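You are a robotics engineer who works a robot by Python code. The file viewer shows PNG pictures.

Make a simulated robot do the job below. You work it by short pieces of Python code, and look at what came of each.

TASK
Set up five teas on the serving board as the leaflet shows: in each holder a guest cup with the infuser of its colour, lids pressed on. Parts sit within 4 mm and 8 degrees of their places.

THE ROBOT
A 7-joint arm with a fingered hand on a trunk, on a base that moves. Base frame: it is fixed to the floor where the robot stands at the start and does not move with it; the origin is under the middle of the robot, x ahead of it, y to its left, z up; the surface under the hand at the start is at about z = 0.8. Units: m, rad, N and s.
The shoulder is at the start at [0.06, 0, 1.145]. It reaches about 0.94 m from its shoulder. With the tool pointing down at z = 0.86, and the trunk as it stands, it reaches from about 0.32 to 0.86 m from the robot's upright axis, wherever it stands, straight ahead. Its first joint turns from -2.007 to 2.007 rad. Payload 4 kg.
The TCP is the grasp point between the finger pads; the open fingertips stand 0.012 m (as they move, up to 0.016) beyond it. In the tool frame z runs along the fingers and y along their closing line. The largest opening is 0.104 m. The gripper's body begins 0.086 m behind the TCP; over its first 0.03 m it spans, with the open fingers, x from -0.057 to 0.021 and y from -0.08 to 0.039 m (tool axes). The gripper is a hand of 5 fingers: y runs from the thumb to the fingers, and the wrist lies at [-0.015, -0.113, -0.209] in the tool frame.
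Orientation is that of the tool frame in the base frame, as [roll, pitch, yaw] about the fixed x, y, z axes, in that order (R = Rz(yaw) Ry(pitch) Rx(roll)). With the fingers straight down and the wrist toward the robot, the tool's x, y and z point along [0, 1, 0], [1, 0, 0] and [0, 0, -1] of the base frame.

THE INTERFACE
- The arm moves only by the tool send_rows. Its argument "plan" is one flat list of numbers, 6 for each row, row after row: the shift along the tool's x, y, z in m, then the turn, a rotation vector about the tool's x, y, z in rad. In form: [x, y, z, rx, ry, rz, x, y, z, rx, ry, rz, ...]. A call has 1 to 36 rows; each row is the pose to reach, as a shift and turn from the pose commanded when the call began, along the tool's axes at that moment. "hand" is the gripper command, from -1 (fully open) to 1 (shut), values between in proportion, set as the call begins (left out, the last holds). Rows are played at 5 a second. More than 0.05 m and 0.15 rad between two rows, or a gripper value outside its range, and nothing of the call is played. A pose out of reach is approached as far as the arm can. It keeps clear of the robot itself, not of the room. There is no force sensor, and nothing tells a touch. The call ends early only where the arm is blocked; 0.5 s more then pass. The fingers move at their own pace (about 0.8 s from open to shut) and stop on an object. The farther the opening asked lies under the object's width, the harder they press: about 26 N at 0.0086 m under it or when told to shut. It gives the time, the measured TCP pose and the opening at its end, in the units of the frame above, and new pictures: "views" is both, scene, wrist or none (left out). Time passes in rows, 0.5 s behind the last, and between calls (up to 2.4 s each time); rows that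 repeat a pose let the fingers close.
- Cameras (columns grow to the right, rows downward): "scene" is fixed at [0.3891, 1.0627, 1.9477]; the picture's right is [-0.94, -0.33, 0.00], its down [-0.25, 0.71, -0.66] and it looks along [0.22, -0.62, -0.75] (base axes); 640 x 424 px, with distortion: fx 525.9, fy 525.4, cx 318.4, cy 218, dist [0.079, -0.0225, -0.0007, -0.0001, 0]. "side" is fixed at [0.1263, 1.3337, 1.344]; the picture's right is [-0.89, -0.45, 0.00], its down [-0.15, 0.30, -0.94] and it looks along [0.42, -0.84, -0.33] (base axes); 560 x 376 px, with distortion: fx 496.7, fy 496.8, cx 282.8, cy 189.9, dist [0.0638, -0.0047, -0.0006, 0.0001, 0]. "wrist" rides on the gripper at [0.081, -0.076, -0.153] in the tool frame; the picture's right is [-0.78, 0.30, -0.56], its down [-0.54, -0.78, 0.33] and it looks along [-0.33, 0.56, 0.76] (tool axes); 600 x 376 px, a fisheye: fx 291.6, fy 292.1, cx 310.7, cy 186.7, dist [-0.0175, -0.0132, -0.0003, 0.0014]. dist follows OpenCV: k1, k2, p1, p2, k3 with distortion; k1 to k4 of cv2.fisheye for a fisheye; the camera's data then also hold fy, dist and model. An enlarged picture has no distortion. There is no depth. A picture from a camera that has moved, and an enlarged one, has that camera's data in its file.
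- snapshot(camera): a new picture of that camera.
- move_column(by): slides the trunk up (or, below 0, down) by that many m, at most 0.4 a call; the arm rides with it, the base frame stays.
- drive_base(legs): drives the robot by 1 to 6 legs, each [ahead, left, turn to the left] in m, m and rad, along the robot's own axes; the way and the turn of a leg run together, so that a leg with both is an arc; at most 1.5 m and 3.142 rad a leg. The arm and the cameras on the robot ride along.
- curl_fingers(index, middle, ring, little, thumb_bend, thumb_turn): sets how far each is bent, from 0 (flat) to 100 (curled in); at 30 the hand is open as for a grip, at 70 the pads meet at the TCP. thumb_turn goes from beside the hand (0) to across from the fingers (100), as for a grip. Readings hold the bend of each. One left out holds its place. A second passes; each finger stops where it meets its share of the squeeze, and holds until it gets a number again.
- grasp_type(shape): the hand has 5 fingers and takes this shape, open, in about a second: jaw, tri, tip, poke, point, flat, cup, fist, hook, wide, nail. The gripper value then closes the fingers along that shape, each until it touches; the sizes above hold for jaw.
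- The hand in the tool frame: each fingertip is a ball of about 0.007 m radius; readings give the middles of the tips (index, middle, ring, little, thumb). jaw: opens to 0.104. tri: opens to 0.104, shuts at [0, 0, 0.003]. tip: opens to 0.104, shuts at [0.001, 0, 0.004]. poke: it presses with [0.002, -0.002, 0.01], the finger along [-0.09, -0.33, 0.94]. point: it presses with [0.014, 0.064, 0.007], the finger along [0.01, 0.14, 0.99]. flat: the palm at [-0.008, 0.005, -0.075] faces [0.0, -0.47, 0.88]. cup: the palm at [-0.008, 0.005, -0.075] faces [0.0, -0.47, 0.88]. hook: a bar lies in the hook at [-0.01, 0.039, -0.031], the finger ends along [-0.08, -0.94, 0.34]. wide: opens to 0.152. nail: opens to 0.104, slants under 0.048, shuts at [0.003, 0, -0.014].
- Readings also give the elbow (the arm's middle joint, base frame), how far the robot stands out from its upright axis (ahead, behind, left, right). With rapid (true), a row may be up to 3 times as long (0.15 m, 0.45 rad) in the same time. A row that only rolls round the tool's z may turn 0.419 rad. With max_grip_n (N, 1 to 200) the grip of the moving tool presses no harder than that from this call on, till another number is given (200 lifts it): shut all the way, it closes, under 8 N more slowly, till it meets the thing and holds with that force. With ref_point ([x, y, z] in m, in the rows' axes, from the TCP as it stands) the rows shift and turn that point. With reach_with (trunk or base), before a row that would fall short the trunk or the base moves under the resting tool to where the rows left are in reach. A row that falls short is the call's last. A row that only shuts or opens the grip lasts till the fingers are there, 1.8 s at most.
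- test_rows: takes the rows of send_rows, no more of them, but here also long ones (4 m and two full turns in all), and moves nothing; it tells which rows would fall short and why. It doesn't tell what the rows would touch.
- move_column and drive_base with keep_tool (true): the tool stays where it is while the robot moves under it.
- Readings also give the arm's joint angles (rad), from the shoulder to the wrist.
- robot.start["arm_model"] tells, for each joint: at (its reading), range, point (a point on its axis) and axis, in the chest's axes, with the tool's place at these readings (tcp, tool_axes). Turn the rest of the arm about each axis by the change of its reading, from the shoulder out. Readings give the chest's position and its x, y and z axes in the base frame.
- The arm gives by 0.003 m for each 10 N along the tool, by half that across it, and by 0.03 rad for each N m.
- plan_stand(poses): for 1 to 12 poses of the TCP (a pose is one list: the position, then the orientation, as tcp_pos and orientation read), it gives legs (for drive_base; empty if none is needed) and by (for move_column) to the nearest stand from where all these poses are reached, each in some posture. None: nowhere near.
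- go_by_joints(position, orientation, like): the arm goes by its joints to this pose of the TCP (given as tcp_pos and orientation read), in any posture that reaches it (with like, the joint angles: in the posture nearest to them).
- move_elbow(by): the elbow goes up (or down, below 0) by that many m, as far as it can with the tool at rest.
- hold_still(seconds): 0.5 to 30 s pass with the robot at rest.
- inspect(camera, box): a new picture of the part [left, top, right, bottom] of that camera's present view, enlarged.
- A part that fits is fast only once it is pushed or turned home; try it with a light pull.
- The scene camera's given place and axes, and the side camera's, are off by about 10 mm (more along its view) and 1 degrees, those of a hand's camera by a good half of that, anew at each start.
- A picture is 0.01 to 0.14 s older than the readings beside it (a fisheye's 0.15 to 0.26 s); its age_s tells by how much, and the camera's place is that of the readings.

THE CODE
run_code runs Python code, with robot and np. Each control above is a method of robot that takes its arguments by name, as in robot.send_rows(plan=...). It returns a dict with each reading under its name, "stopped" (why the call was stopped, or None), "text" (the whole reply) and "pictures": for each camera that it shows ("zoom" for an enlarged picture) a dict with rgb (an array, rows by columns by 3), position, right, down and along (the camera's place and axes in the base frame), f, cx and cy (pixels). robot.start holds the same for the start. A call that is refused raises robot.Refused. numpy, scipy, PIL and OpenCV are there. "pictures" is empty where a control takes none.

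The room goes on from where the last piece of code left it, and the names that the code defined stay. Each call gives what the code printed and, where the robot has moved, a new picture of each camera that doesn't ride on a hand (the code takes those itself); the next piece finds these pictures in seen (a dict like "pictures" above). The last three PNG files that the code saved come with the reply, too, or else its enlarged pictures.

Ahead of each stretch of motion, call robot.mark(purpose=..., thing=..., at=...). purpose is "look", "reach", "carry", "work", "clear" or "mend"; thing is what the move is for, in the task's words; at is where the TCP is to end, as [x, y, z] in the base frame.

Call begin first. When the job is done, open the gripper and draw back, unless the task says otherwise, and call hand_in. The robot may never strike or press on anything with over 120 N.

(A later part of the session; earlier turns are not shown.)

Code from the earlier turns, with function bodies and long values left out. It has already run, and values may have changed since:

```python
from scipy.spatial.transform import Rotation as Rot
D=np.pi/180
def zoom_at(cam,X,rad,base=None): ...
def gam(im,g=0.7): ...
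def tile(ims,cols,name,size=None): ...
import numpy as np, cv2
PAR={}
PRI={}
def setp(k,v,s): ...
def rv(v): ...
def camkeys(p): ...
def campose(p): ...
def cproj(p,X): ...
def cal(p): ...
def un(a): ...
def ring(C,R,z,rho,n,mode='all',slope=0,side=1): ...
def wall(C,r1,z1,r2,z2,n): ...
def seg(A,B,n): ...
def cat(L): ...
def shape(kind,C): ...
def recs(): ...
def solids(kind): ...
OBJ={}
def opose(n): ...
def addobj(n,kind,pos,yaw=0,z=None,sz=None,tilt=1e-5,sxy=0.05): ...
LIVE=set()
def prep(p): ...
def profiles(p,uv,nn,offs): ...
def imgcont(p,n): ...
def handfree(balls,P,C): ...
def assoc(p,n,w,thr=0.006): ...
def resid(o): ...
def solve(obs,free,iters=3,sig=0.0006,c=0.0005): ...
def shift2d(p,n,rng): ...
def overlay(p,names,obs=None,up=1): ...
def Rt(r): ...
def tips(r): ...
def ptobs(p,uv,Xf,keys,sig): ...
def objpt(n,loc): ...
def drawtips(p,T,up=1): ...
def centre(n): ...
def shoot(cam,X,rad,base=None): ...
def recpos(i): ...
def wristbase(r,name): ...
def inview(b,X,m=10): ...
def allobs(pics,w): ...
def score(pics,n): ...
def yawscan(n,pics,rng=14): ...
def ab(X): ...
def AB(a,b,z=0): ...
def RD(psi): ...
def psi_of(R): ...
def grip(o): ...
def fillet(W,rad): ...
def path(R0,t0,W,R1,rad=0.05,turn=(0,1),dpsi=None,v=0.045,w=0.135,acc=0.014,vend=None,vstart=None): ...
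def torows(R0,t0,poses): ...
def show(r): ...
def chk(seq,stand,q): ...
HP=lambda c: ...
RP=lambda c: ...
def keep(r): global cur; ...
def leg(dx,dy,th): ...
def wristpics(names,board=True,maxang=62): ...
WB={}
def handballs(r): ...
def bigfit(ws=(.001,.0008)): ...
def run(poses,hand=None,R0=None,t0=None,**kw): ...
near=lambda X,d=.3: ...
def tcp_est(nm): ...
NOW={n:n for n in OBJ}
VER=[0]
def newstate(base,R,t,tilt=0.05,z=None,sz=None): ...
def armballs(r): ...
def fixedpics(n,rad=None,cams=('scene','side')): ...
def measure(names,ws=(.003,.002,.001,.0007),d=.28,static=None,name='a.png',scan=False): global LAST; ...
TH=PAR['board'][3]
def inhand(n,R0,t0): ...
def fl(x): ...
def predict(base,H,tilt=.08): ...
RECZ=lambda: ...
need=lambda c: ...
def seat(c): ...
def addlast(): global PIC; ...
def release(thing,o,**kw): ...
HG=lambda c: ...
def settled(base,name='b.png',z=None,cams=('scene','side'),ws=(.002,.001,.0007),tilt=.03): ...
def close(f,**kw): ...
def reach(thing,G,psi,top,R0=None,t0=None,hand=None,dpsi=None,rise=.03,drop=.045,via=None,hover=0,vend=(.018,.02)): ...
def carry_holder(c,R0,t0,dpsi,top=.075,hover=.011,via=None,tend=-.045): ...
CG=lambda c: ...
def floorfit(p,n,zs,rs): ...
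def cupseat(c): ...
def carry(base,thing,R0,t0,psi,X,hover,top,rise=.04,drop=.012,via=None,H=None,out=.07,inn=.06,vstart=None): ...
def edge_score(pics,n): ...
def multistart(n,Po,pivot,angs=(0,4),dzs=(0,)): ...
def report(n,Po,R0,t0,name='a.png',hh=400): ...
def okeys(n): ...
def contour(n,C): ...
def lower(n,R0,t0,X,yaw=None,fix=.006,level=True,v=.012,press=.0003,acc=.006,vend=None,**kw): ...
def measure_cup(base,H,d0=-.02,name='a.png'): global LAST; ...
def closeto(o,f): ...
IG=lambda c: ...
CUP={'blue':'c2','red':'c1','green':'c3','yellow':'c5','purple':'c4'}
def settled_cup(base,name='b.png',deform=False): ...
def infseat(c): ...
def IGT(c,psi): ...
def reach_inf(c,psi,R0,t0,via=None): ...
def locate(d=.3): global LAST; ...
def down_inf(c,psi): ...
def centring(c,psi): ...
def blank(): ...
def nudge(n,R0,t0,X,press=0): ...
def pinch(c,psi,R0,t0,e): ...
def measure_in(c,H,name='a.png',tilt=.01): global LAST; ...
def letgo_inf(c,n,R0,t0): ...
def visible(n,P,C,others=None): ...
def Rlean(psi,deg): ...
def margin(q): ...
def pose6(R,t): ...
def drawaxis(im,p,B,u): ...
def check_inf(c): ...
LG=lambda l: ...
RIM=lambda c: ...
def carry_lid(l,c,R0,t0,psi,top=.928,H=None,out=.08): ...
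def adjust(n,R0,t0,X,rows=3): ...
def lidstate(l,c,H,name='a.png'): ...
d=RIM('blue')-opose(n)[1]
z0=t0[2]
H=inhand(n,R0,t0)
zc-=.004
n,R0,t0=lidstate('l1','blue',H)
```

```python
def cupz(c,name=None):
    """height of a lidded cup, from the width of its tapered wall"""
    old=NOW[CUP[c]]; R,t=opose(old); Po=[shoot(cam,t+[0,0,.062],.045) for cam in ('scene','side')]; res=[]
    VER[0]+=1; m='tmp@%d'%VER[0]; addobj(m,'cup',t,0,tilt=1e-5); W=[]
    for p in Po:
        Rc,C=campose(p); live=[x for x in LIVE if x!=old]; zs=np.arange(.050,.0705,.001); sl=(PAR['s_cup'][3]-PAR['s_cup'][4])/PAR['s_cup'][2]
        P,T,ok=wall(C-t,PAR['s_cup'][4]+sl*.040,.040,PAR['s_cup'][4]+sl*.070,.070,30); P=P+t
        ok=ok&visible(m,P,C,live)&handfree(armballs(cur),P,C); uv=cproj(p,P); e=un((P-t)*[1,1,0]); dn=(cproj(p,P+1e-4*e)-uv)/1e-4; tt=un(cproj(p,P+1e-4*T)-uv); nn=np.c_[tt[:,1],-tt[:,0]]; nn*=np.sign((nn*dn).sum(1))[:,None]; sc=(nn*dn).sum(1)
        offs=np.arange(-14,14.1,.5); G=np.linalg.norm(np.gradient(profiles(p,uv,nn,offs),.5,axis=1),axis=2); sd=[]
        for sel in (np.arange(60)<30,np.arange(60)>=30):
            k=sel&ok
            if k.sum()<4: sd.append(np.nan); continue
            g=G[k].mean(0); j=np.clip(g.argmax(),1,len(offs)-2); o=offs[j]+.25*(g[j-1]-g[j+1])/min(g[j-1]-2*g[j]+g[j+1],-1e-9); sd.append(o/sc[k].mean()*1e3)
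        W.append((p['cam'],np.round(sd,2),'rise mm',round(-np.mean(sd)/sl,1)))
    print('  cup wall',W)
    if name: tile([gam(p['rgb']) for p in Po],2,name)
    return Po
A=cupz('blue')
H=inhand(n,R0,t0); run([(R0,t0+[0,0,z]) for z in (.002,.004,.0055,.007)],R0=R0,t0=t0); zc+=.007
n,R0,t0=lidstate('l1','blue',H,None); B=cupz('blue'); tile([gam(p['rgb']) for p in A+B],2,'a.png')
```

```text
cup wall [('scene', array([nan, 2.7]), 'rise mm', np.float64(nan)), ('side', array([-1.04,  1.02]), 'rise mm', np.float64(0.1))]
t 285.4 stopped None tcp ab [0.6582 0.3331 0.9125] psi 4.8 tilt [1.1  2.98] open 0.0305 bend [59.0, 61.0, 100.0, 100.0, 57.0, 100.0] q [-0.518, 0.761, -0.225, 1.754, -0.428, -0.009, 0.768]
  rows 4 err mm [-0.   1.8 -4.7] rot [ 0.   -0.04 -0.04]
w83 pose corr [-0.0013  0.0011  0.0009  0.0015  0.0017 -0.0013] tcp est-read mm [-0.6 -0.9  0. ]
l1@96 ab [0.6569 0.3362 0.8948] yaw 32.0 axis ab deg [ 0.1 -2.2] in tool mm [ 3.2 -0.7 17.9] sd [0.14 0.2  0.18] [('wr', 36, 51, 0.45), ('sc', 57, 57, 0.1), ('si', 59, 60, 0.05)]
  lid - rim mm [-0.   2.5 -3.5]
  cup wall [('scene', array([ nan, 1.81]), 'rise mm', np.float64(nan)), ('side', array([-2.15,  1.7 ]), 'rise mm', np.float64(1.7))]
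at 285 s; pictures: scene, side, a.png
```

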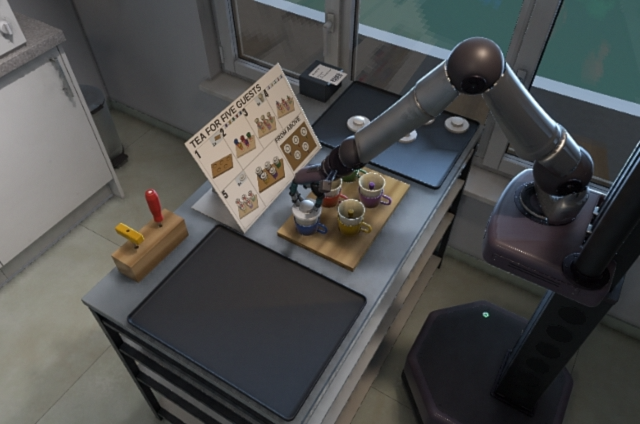

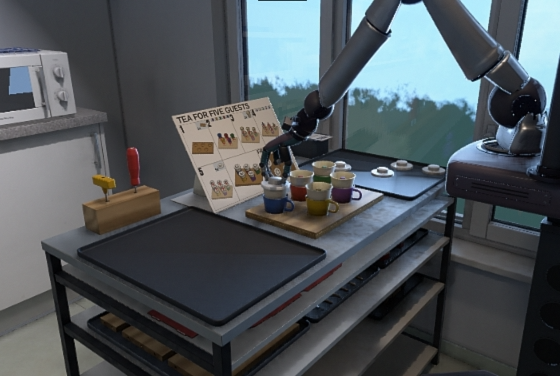

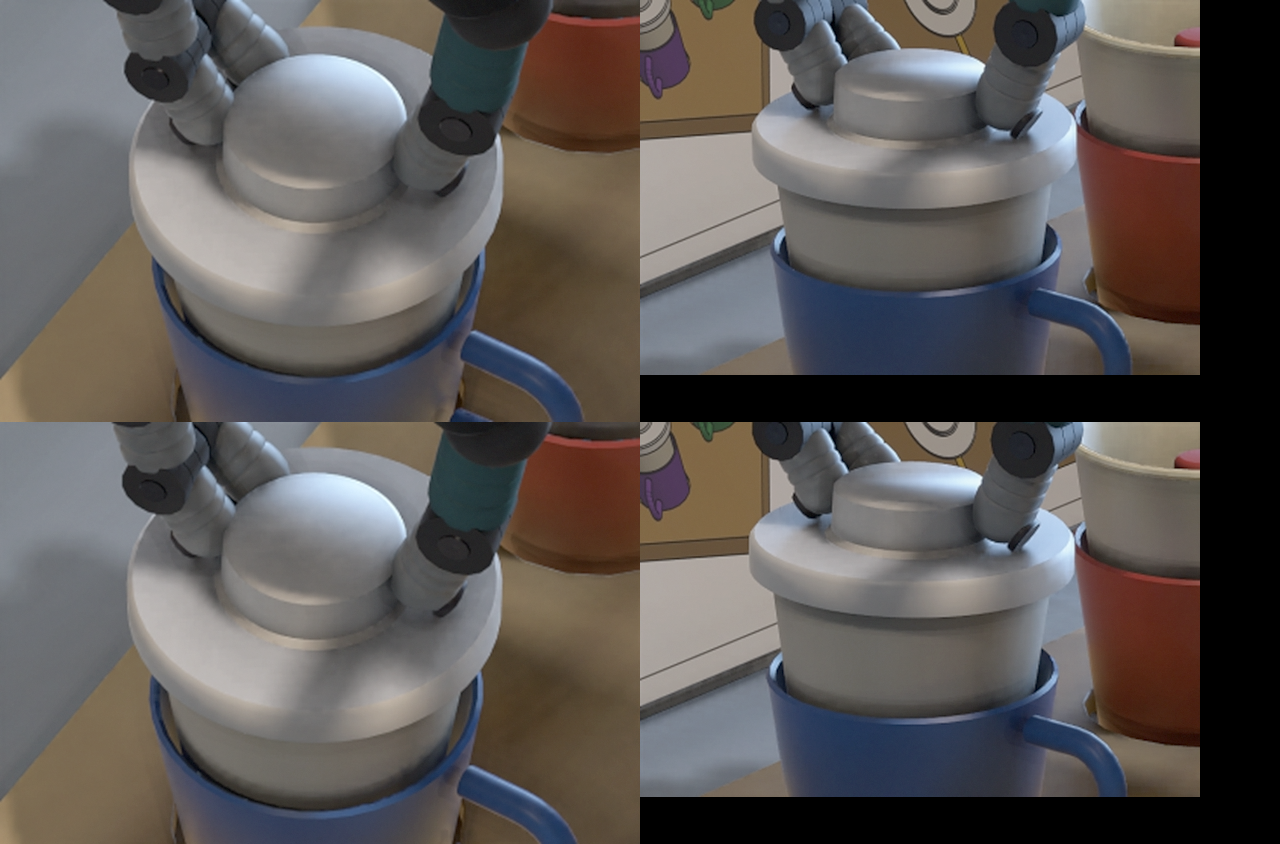

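```python
settled('h_blue',None); print('   was',ab(opose('h_blue@19')[1]))
def wallpic(c,cam='side'):
    t=seat(c); return shoot(cam,t+[0,0,.066],.028)
def hang(n,c):
    R,t=opose(n); return newstate(CUP[c],R,t+R[:,2]*(.0067-PAR['s_cup'][2]),tilt=.05)
old=NOW[CUP['blue']]; ims=[]
m=hang(n,'blue'); p=shoot('side',seat('blue')+[0,0,.062],.03); p['hand']=armballs(cur)
def wallres(p,m,z0=.045,z1=.069):
    R,t=opose(m); Rc,C=campose(p); s=PAR['s_cup']; sl=(s[3]-s[4])/s[2]
    P,T,ok=wall(R.T@(C-t),s[4]+sl*z0,z0,s[4]+sl*z1,z1,40); e=un(P*[1,1,0])@R.T; P=P@R.T+t; T=T@R.T
    ok=ok&visible(m,P,C,[x for x in LIVE if OBJ[x]['kind']!='cup' or not x.startswith(m.split('@')[0])]); uv=cproj(p,P); dn=(cproj(p,P+1e-4*e)-uv)/1e-4; tt=un(cproj(p,P+1e-4*T)-uv); nn=np.c_[tt[:,1],-tt[:,0]]; nn*=np.sign((nn*dn).sum(1))[:,None]; sc=(nn*dn).sum(1)
    offs=np.arange(-12,12.1,.5); G=np.linalg.norm(np.gradient(profiles(p,uv,nn,offs),.5,axis=1),axis=2); out=[]
    for sel in (np.arange(80)<40,np.arange(80)>=40):
        k=np.where(sel&ok)[0]; o=[]
        for kk in np.array_split(k,3):
            if len(kk)==0: o.append(np.nan); continue
            g=G[kk].mean(0); j=np.clip(g.argmax(),1,len(offs)-2); o.append((offs[j]+.25*(g[j-1]-g[j+1])/min(g[j-1]-2*g[j]+g[j+1],-1e-9))/sc[kk].mean()*1e3)
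        out.append(o)
    im=gam(p['rgb']).copy()
    for a in uv[ok]: cv2.circle(im,(int(a[0]),int(a[1])),1,(0,255,255),-1)
    return np.array(out),im
p=shoot('side',seat('blue')+[0,0,.064],.036)
r_,im=wallres(p,m); print('as hanging from the lid',r_.round(2),'mean',np.nanmean(r_)); ims.append(im)
r_,im=wallres(p,old); print('as standing',r_.round(2),'mean',np.nanmean(r_)); ims.append(im)
tile(ims,2,'a.png',(840,563))
```

```text
h_blue@98 ab [0.6593 0.3339 0.8145] yaw 179.4 axis [ 0.5 -0.6] sd [0.37 0.66 0.39] [('sc', 56, 72, 0.43), ('si', 78, 80, 0.15)]
   was [[0.6583 0.3348 0.8167]]
as hanging from the lid [[-0.18 -0.21 -0.22]
 [ 0.1   0.01 -0.01]] mean -0.08327873994824803
as standing [[-2.33 -2.28 -2.14]
 [ 1.9   1.6   1.4 ]] mean -0.30821884576875686
at 285 s; pictures: a.png
```

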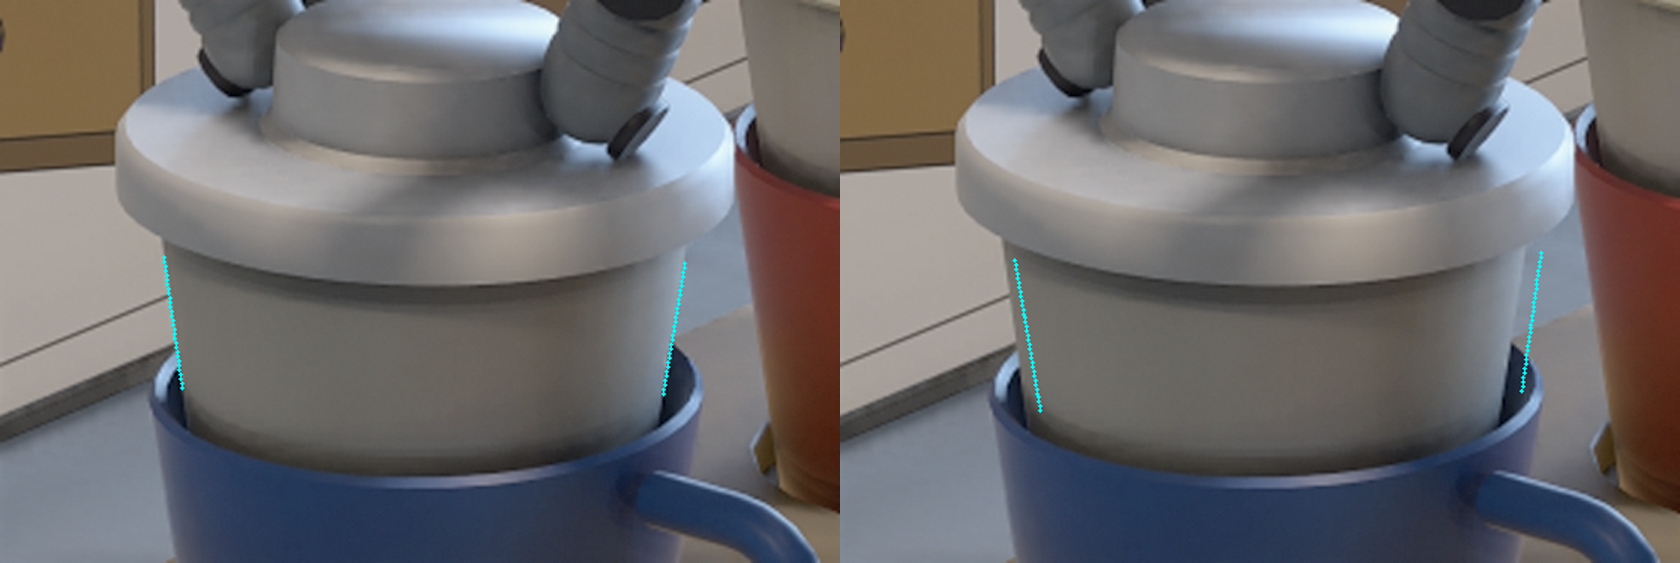

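```python
def settled_holder(c):
    R,t=opose(NOW['h_'+c]); t[2]=.8166; n=newstate('h_'+c,rv([0,0,PAR[NOW['h_'+c]][3]]),t,tilt=.002,sz=.0002); Po=fixedpics(n)
    for w in (.003,.002,.001,.0007):
        O=allobs(Po,w)
        if O: solve(O,[n],2,c=w/3)
    print('  holder',c,'off mm',(ab(opose(n)[1]-seat(c))[0,:2]*1e3).round(1),'yaw %.1f'%((PAR[n][3]-TH)/D%360),[(o['p']['cam'][:2],len(o['idx']),round(float(np.median(np.abs(resid(o))))*1e3,2)) for o in O]); return Po
LIVE.discard(NOW['h_blue']); NOW['h_blue']='h_blue@19'; LIVE.add('h_blue@19'); settled_holder('blue')
LIDZ=.8917
def lidoff(l,c): R,t=opose(NOW[l]); print('  lid off nominal mm',(ab(t-seat(c))[0,:2]*1e3).round(1),'z',round(t[2],4),'axis',(ab(R[:,2])[0,:2]/D).round(1))
X=seat('blue')+AB(-.0008,.0004); X[2]=LIDZ
H=inhand(n,R0,t0); adjust(n,R0,t0,X,rows=4)
n=predict('l1',H,tilt=.08); R0,t0=measure([n],ws=(.003,.002,.001,.0007)); lidoff('l1','blue')
```

```text
holder blue off mm [-1.9  2.7] yaw 179.3 [('sc', 80, 0.15), ('si', 85, 0.24)]
t 287.0 stopped None tcp ab [0.6593 0.332  0.9105] psi 4.9 tilt [0.88 0.75] open 0.0305 bend [59.0, 61.0, 100.0, 100.0, 57.0, 100.0] q [-0.579, 0.78, -0.284, 1.745, -0.417, 0.003, 0.775]
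  rows 4 err mm [0.8 0.4 1. ] rot [-0.18 -0.23 -0.14]
w84 pose corr [ 0.      0.0004  0.0002  0.0008 -0.0002 -0.0006] tcp est-read mm [-0.6 -0.2 -0.3]
l1@101 ab [0.6576 0.3344 0.8921] yaw 31.9 axis ab deg [-0.3 -0.6] in tool mm [ 2.6 -1.2 18.1] sd [0.13 0.17 0.18] [('wr', 52, 53, 0.07), ('sc', 55, 58, 0.1), ('si', 56, 56, 0.07)]
  lid off nominal mm [-0.9  0. ] z 0.8921 axis [-0.3 -0.6]
at 287 s; pictures: scene, side, a.png
```

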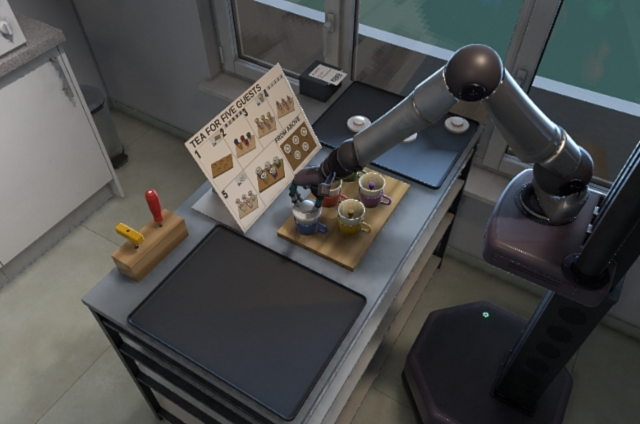

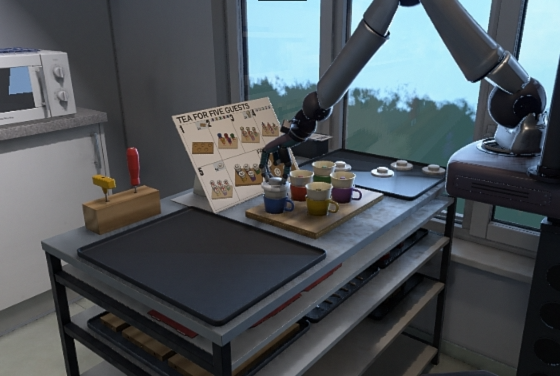

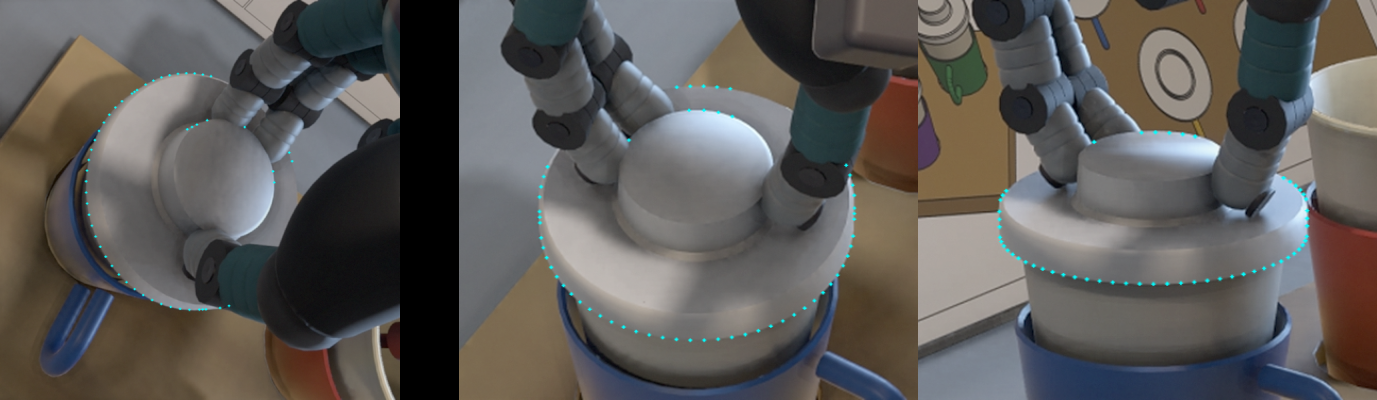

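```python
Po=settled_holder('blue'); p=shoot('wrist',seat('blue')+[0,0,.02],.06,WB[LAST['nm']][0]); p['objs']=[NOW['h_blue']]
tile([overlay(x,[NOW['h_blue'],'board']) for x in Po+[p]],3,'a.png')
```

```text
holder blue off mm [-1.4  1.4] yaw 178.8 [('sc', 80, 0.16), ('si', 87, 0.23)]
at 287 s; pictures: a.png
```

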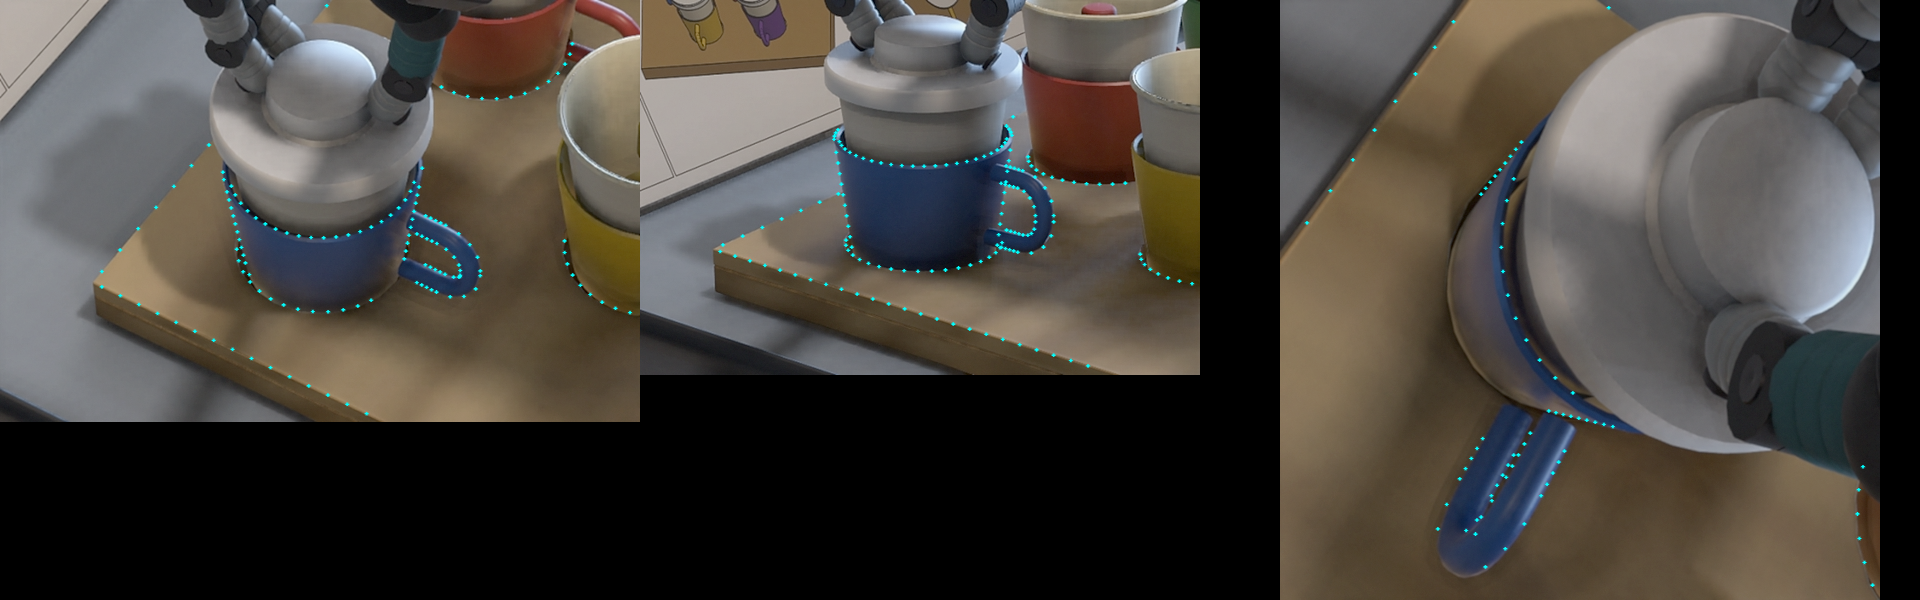

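```python
LG=lambda l,psi:opose(NOW[l])[1]+[0,0,.0188]+RD(psi)[:,1]*.0008
def fetch_lid(l,psi,R0,t0):
    G=LG(l,psi); reach('lid',G,psi,.955,R0,t0,rise=.018,drop=.005,hover=.018,vend=None)
    R0,t0=locate(); run(path(R0,t0,[G+[0,0,.009],G],RD(psi),rad=.005,v=.007,acc=.005),R0=R0,t0=t0)
    R0,t0=locate(); e=R0.T@(G-t0); print('off',(e*1e3).round(1)); return R0,t0,e
def grip_lid(l,R0,t0,e):
    assert np.abs(e).max()<.005
    if e[2]>.0013 or e[2]<-.002 or np.abs(e[:2]).max()>.0025: run([(R0,t0+R0@e)],R0=R0,t0=t0)
    close(8); assert .026<cur['opening']<.04
    n=newstate(l,*opose(NOW[l]),tilt=.05); R0,t0=measure([n]); return n,R0,t0
def locate(d=.3):
    t=Rt(cur)[1]; st=sorted([m for m in near(t,d) if not(m.startswith('i_') and '@' in m)],key=lambda n:np.linalg.norm(opose(n)[1]-t))[:8]
    nm,Ps=wristpics(st); PRI[nm]=(np.zeros(6),np.array([.0012]*3+[.0025]*3))
    for w in (.004,.002,.001): O=allobs(Ps,w); s=solve(O,[nm],2,c=w/3)
    R0,t0=tcp_est(nm); print(nm,'tcp est',ab(t0)[0],'est-read mm',((t0-t)*1e3).round(1),len(O))
    global LAST; LAST=dict(nm=nm,Ps=Ps,Po=[]); return R0,t0
LID={'blue':'l1','yellow':'l2','red':'l4','purple':'l5','green':'l3'}
def settled_lid(c,name=None):
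    l=LID[c]; n=newstate(l,*opose(NOW[l]),tilt=.03); Po=fixedpics(n)
    for w in (.002,.001,.0007):
        O=allobs(Po,w)
        if O: solve(O,[n],2,c=w/3)
    lidoff(l,c); R,t=opose(n); newstate(CUP[c],np.eye(3),np.r_[t[:2],.8203],tilt=.002)
    print('   ',[(o['p']['cam'][:2],len(o['idx']),round(float(np.median(np.abs(resid(o))))*1e3,2)) for o in O]); return Po
release('lid',.058)
R0,t0,e=fetch_lid('l2',-20,R0,t0); Po=settled_lid('blue'); Po+=settled_holder('blue'); tile([overlay(p,p['objs']) for p in Po],4,'a.png',(400,265))
```

```text
t 288.4 stopped None tcp ab [0.6586 0.3319 0.9102] psi 4.9 tilt [0.94 0.75] open 0.0594 bend [48.0, 47.0, 95.0, 97.0, 47.0, 99.0] q [-0.581, 0.78, -0.288, 1.745, -0.417, 0.0, 0.775]
t 293.3 stopped None tcp ab [ 0.5988 -0.1829  0.8437] psi -20.2 tilt [-0.03  0.02] open 0.0576 bend [48.0, 48.0, 95.0, 96.0, 48.0, 99.0] q [0.888, 0.972, 0.271, 1.634, -0.834, -0.059, 0.396]
  rows 18 err mm [-1.7 -2.7  0.6] rot [ 0.02  0.03 -0.23]
w85 tcp est [ 0.5982 -0.1814  0.8419] est-read mm [-0.3  1.5 -1.8] 3
t 294.4 stopped None tcp ab [ 0.6007 -0.18    0.8277] psi -20.2 tilt [-0.03  0.02] open 0.0576 bend [48.0, 48.0, 95.0, 96.0, 48.0, 99.0] q [0.846, 1.005, 0.222, 1.618, -0.81, -0.096, 0.396]
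  rows 4 err mm [ 0.7 -0.3  2.6] rot [ 0.02  0.03 -0.23]
w86 tcp est [ 0.6001 -0.1792  0.8275] est-read mm [-0.3  0.9 -0.2] 2
off [-0.7  0.   2.4]
  lid off nominal mm [-0.4  0.5] z 0.892 axis [ 0.2 -0.2]
    [('sc', 97, 0.06), ('si', 73, 0.08)]
  holder blue off mm [-1.4  1.4] yaw 178.9 [('sc', 80, 0.19), ('si', 87, 0.21)]
at 294 s; pictures: scene, side, a.png
```

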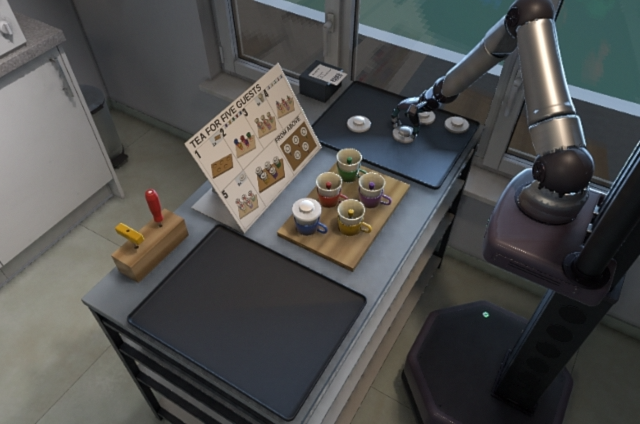

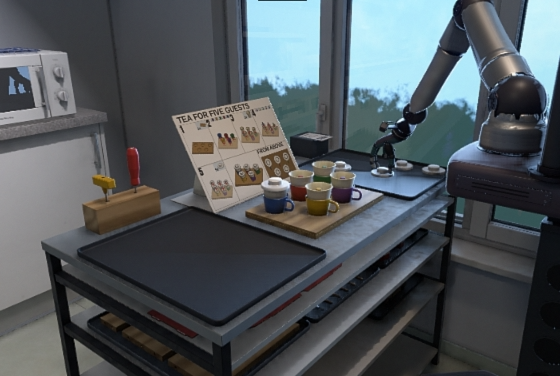

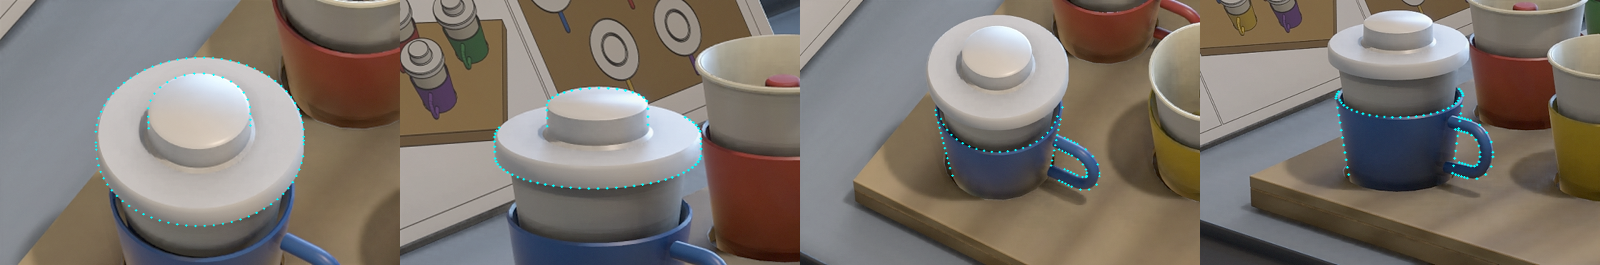

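```python
LID={'blue':'l1','green':'l2','red':'l4','purple':'l3','yellow':'l5'}
n,R0,t0=grip_lid('l2',R0,t0,e)
H=carry_lid('l2','green',R0,t0,-5,top=.922,out=.1)
n,R0,t0=lidstate('l2','green',H)
```

```text
t 295.3 stopped None tcp ab [ 0.6005 -0.1801  0.8243] psi -20.2 tilt [ 0.08 -0.05] open 0.0576 bend [48.0, 48.0, 95.0, 96.0, 48.0, 99.0] q [0.845, 1.012, 0.216, 1.613, -0.81, -0.101, 0.394]
  rows 1 err mm [ 0.5 -0.3 -0.8] rot [-0.15 -0.09 -0.13]
t 296.4 stopped None tcp ab [ 0.6001 -0.18    0.8241] psi -20.2 tilt [-0.03  0.02] open 0.0456 bend [52.0, 56.0, 95.0, 96.0, 50.0, 100.0] q [0.846, 1.012, 0.218, 1.613, -0.81, -0.099, 0.394]
  tips [[0.0072, 0.0291, 0.0038], [-0.0098, 0.0252, 0.0027], [-0.0004, -0.0329, 0.0033]]
Traceback (most recent call last):
  File "code139", line 2, in <module>
    n,R0,t0=grip_lid('l2',R0,t0,e)
            ~~~~~~~~^^^^^^^^^^^^^^
  File "code138", line 9, in grip_lid
    close(8); assert .026<cur['opening']<.04
                     ^^^^^^^^^^^^^^^^^^^^^^^
AssertionError
at 296 s; pictures: scene, side
```

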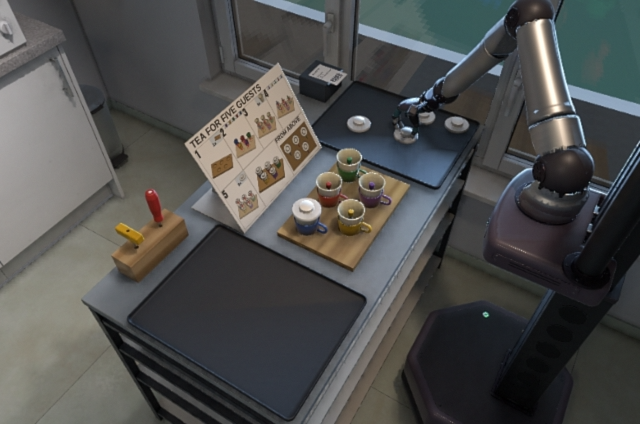

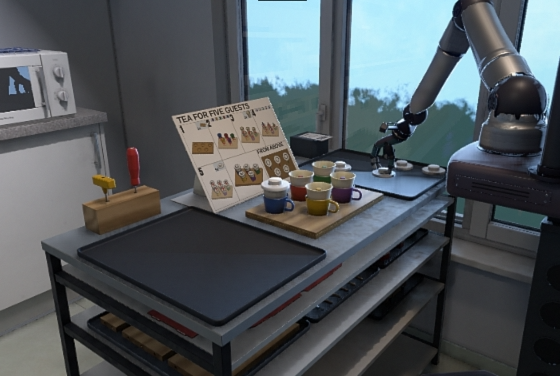

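```python
n=newstate('l2',*opose('l2'),tilt=.05); R0,t0=measure([n])
```

```text
w87 pose corr [-0.0003 -0.0008 -0.0009 -0.0015  0.0005  0.0002] tcp est-read mm [ 0.3 -0.3  0.2]
l2@106 ab [ 0.5969 -0.18    0.8059] yaw 12.1 axis ab deg [-1.2  1. ] in tool mm [-0.9 -3.4 18.3] sd [0.21 0.35 0.26] [('wr', 42, 54, 0.19), ('sc', 46, 66, 0.38), ('si', 53, 65, 0.35)]
at 296 s; pictures: a.png
```

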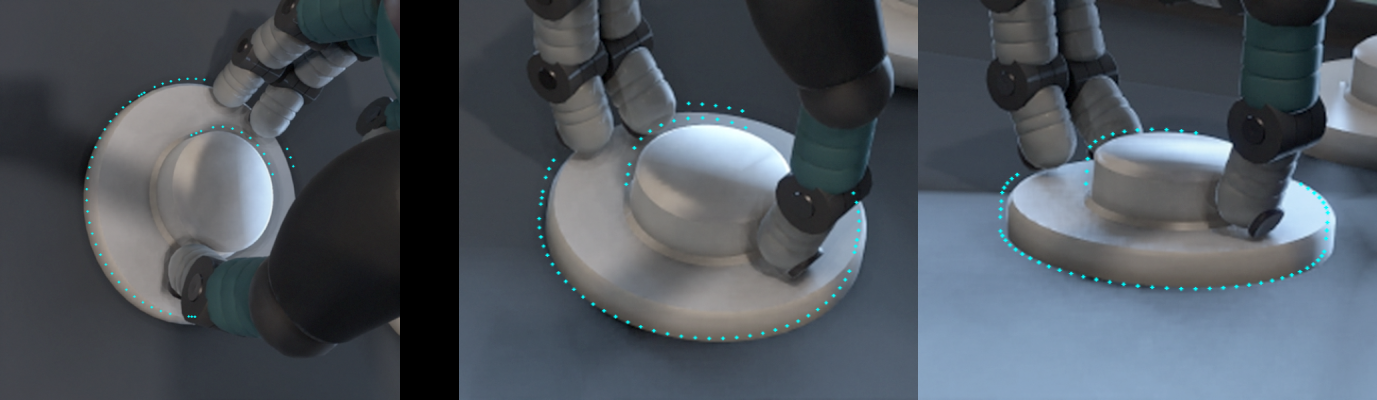

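```python
PAR[n][:3]=opose('l2')[1]-RD(-20)[:,1]*.0055; PAR[n][4:]=0; PRI[n]=(PAR[n].copy(),np.array([.01,.01,.0003,1e-5,.003,.003]))
for w in (.003,.002,.001,.0007): solve(allobs(LAST['Po'],w),[n],2,c=w/3)
report(n,LAST['Po'],R0,t0,'b.png')
LG=lambda l,psi:opose(NOW[l])[1]+[0,0,.0200]+RD(psi)[:,1]*.0008
G=LG('l2',-20); robot.mark(purpose='mend',thing='lid',at=fl(G))
run([(R0,t0+[0,0,.003]),(R0,(t0+G)/2+[0,0,.002]),(R0,G+[0,0,.0005]),(R0,G)],hand=grip(.054),R0=R0,t0=t0)
n=newstate('l2',*opose(n),tilt=.003); R0,t0=measure([n]); e=R0.T@(LG('l2',-20)-t0); print((e*1e3).round(1))
```

```text
l2@106 ab [ 0.5945 -0.1789  0.806 ] axis ab deg [-0.  0.] in tool mm [-0.7 -6.  18.3] [('wr', 55, 57, 0.24), ('sc', 66, 66, 0.11), ('si', 65, 65, 0.12)]
t 298.4 stopped None tcp ab [ 0.5964 -0.179   0.8274] psi -20.2 tilt [-0.03  0.02] open 0.0547 bend [49.0, 49.0, 95.0, 96.0, 50.0, 100.0] q [0.841, 0.997, 0.208, 1.635, -0.803, -0.112, 0.394]
  rows 4 err mm [ 1.2 -0.1  1.4] rot [ 0.02 -0.07 -0.29]
w88 pose corr [ 0.0004  0.0001  0.0002  0.0001 -0.0004 -0.0001] tcp est-read mm [-0.5  1.7 -1.8]
l2@107 ab [ 0.594  -0.1786  0.8061] yaw 12.1 axis ab deg [ 0. -0.] in tool mm [-1.6 -1.1 19.4] sd [0.1  0.24 0.16] [('wr', 53, 53, 0.05), ('sc', 68, 69, 0.07), ('si', 68, 68, 0.09)]
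[-1.7 -0.4 -0.6]
at 298 s; pictures: scene, side, b.png, a.png
```

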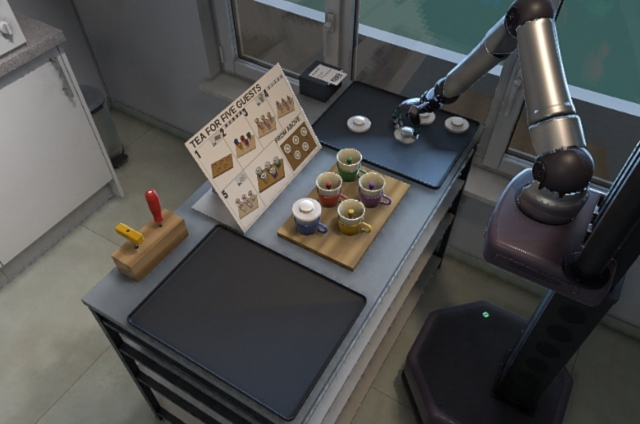

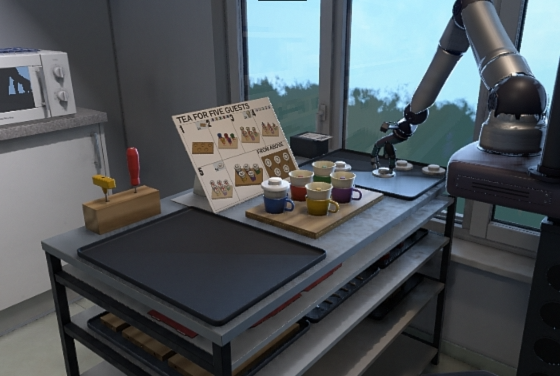

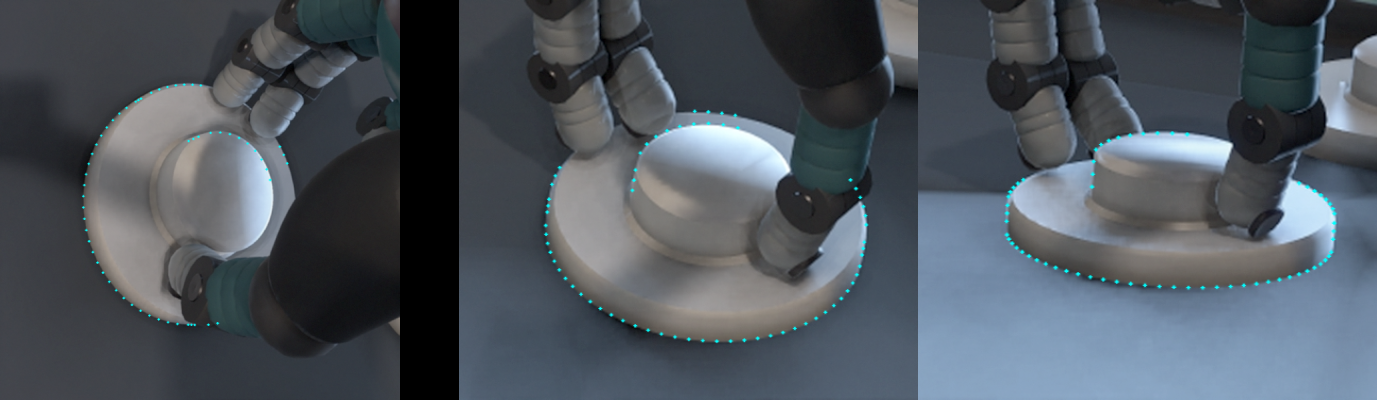

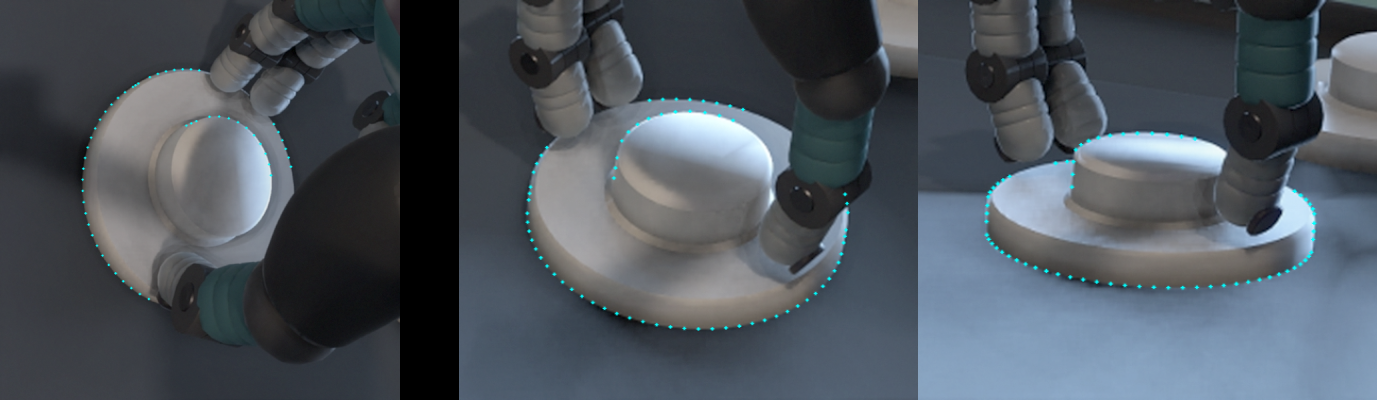

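```python
def grip_lid(l,R0,t0,e):
    assert np.abs(e).max()<.005
    if e[2]>.0015 or e[2]<-.001 or np.abs(e[:2]).max()>.0025: run([(R0,t0+R0@e*.8)],R0=R0,t0=t0)
    close(8); assert .026<cur['opening']<.037
    n=newstate(l,*opose(NOW[l]),tilt=.05); R0,t0=measure([n]); return n,R0,t0
n,R0,t0=grip_lid('l2',R0,t0,e)
H=carry_lid('l2','green',R0,t0,-5,top=.922,out=.1)
n,R0,t0=lidstate('l2','green',H)
```

```text
t 300.0 stopped None tcp ab [ 0.5964 -0.1789  0.8275] psi -20.2 tilt [-0.13  0.08] open 0.032 bend [59.0, 58.0, 97.0, 98.0, 56.0, 100.0] q [0.841, 0.995, 0.208, 1.635, -0.803, -0.11, 0.394]
  tips [[0.0094, 0.021, 0.0041], [-0.0092, 0.0224, 0.004], [0.0006, -0.0257, 0.0028]]
w89 pose corr [ 0.0008 -0.0007  0.     -0.001  -0.0006  0.0005] tcp est-read mm [ 0.1  1.4 -1.2]
l2@108 ab [ 0.5941 -0.1787  0.8062] yaw 12.1 axis ab deg [ 0.1 -0.1] in tool mm [-1.8 -1.6 20.1] sd [0.11 0.26 0.16] [('wr', 49, 51, 0.05), ('sc', 60, 60, 0.09), ('si', 64, 64, 0.12)]
t 303.8 stopped None tcp ab [0.6625 0.095  0.9227] psi -5.1 tilt [0.   0.12] open 0.0314 bend [59.0, 59.0, 100.0, 100.0, 57.0, 100.0] q [0.15, 0.686, 0.028, 1.829, -0.665, -0.021, 0.625]
  rows 12 err mm [ 0.3 -2.3 -2.2] rot [ 0.12 -0.   -0.1 ]
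w90 pose corr [-0.0009 -0.0005  0.0004  0.001  -0.0015 -0.0026] tcp est-read mm [-0.5  0.1  0.1]
l2@109 ab [0.6605 0.0934 0.9022] yaw 26.9 axis ab deg [ 0.1 -0. ] in tool mm [-1.9 -1.2 20.6] sd [0.11 0.18 0.15] [('wr', 46, 49, 0.16), ('sc', 59, 60, 0.08), ('si', 61, 61, 0.04)]
  lid - rim mm [ 0.6 -2.1  3.9]
at 304 s; pictures: scene, side, a.png
```

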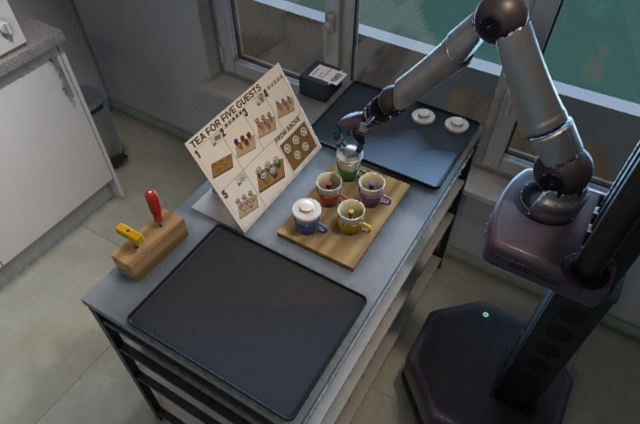

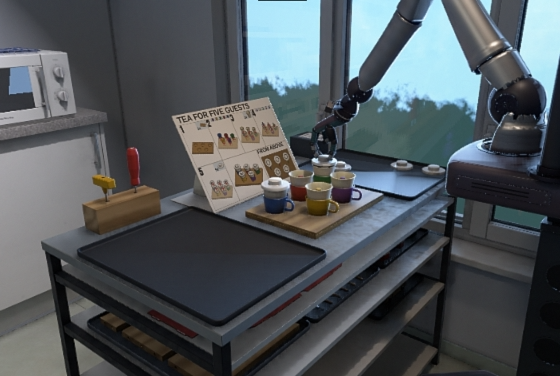

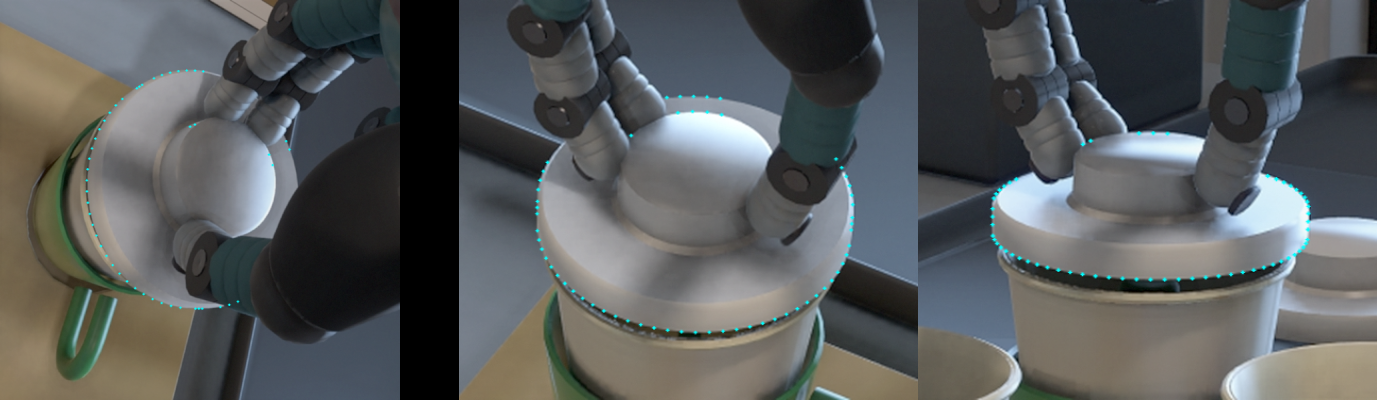

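```python
H=inhand(n,R0,t0); adjust(n,R0,t0,RIM('green')+[0,0,.002]); n,R0,t0=lidstate('l2','green',H)
```

```text
t 304.9 stopped None tcp ab [0.661  0.0979 0.923 ] psi -5.1 tilt [0.   0.12] open 0.0314 bend [59.0, 59.0, 100.0, 100.0, 57.0, 100.0] q [0.129, 0.686, 0.01, 1.833, -0.658, -0.028, 0.63]
  rows 3 err mm [-0.3  0.8  2.1] rot [-0.07 -0.08 -0.05]
w91 pose corr [-0.0006 -0.0005 -0.0007  0.0015 -0.0006  0.0001] tcp est-read mm [-0.7  0.1 -0.7]
l2@110 ab [0.6595 0.0961 0.9013] yaw 26.8 axis ab deg [ 0.2 -0.1] in tool mm [-1.7 -0.5 20.9] sd [0.11 0.18 0.16] [('wr', 45, 48, 0.23), ('sc', 59, 60, 0.1), ('si', 60, 60, 0.1)]
  lid - rim mm [-0.4  0.6  3. ]
at 305 s; pictures: scene, side, a.png
```

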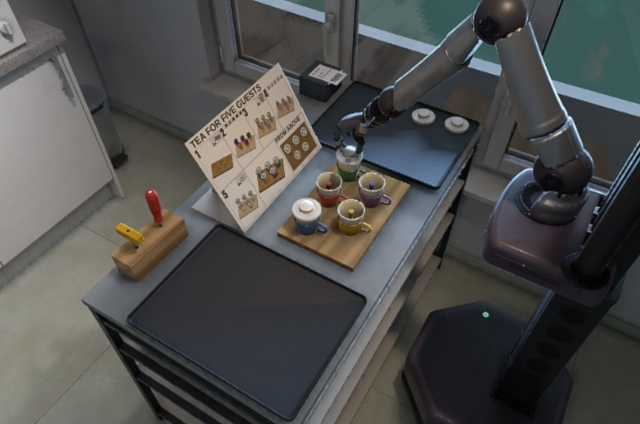

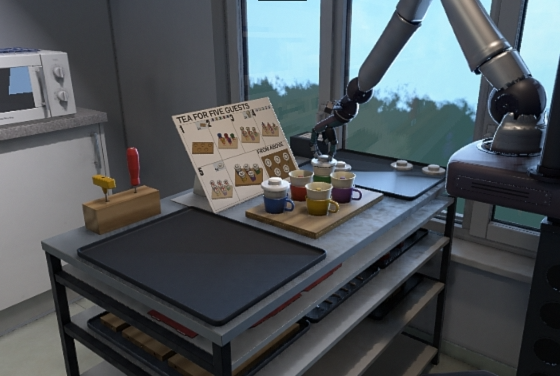

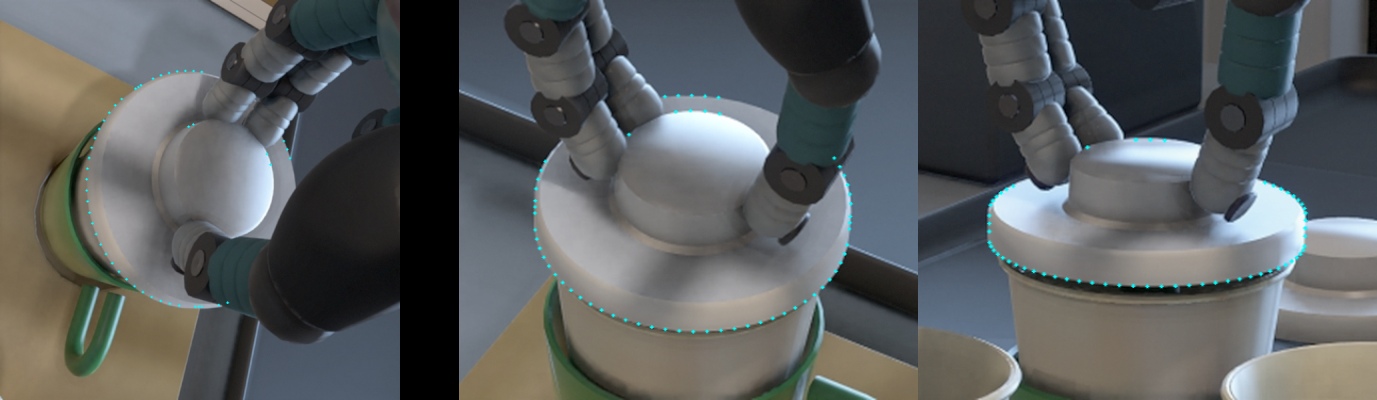

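```python
def press(l,c,n,R0,t0,over=.0035,R1=None):
    robot.mark(purpose='work',thing='lid',at=fl(np.r_[t0[:2],.9102]))
    R,t=opose(n); d=(RIM(c)-t)*[.6,.6,0]; dz=t0[2]-(.9102-over); k=int(np.ceil(dz/.002)); ps=[]
    w=np.zeros(3) if R1 is None else Rot.from_matrix(R1@R0.T).as_rotvec(); zin=t[2]-RIM(c)[2]+.003
    for i in range(1,k+1):
        z=dz*i/k; f=np.clip((z-zin)/max(dz-zin-.002,1e-3),0,1); dR=rv(w*f); ps.append((dR@R0,t+d-[0,0,z]+dR@(t0-t)))
    run(ps+[ps[-1]],R0=R0,t0=t0); H=(ps[-1][0].T,ps[-1][0].T@(np.r_[(t+d)[:2],0]-np.r_[ps[-1][1][:2],.0185]))
    n,R0,t0=lidstate(l,c,H); print('  give mm',round((t0[2]-ps[-1][1][2])*1e3,1)); return n,R0,t0,ps[-1][1][2]
n,R0,t0,zc=press('l2','green',n,R0,t0)
```

```text
t 306.7 stopped None tcp ab [0.6613 0.0991 0.9111] psi -5.0 tilt [0.12 0.26] open 0.0317 bend [60.0, 59.0, 100.0, 100.0, 57.0, 100.0] q [0.096, 0.716, -0.03, 1.827, -0.642, -0.065, 0.632]
  rows 9 err mm [1.1 1.5 4.4] rot [ 0.07 -0.25  0.03]
w92 pose corr [-0.0009 -0.0007 -0.0012 -0.0001 -0.0009 -0.0002] tcp est-read mm [ 0.2 -0.6  0. ]
l2@111 ab [0.6603 0.0967 0.8916] yaw 12.1 axis ab deg [0.2 0. ] in tool mm [-2.  -1.2 19.5] sd [0.1  0.16 0.15] [('wr', 47, 48, 0.05), ('sc', 58, 59, 0.08), ('si', 60, 60, 0.07)]
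  lid - rim mm [ 0.3  1.2 -6.7]
  give mm 4.4
at 307 s; pictures: scene, side, a.png
```

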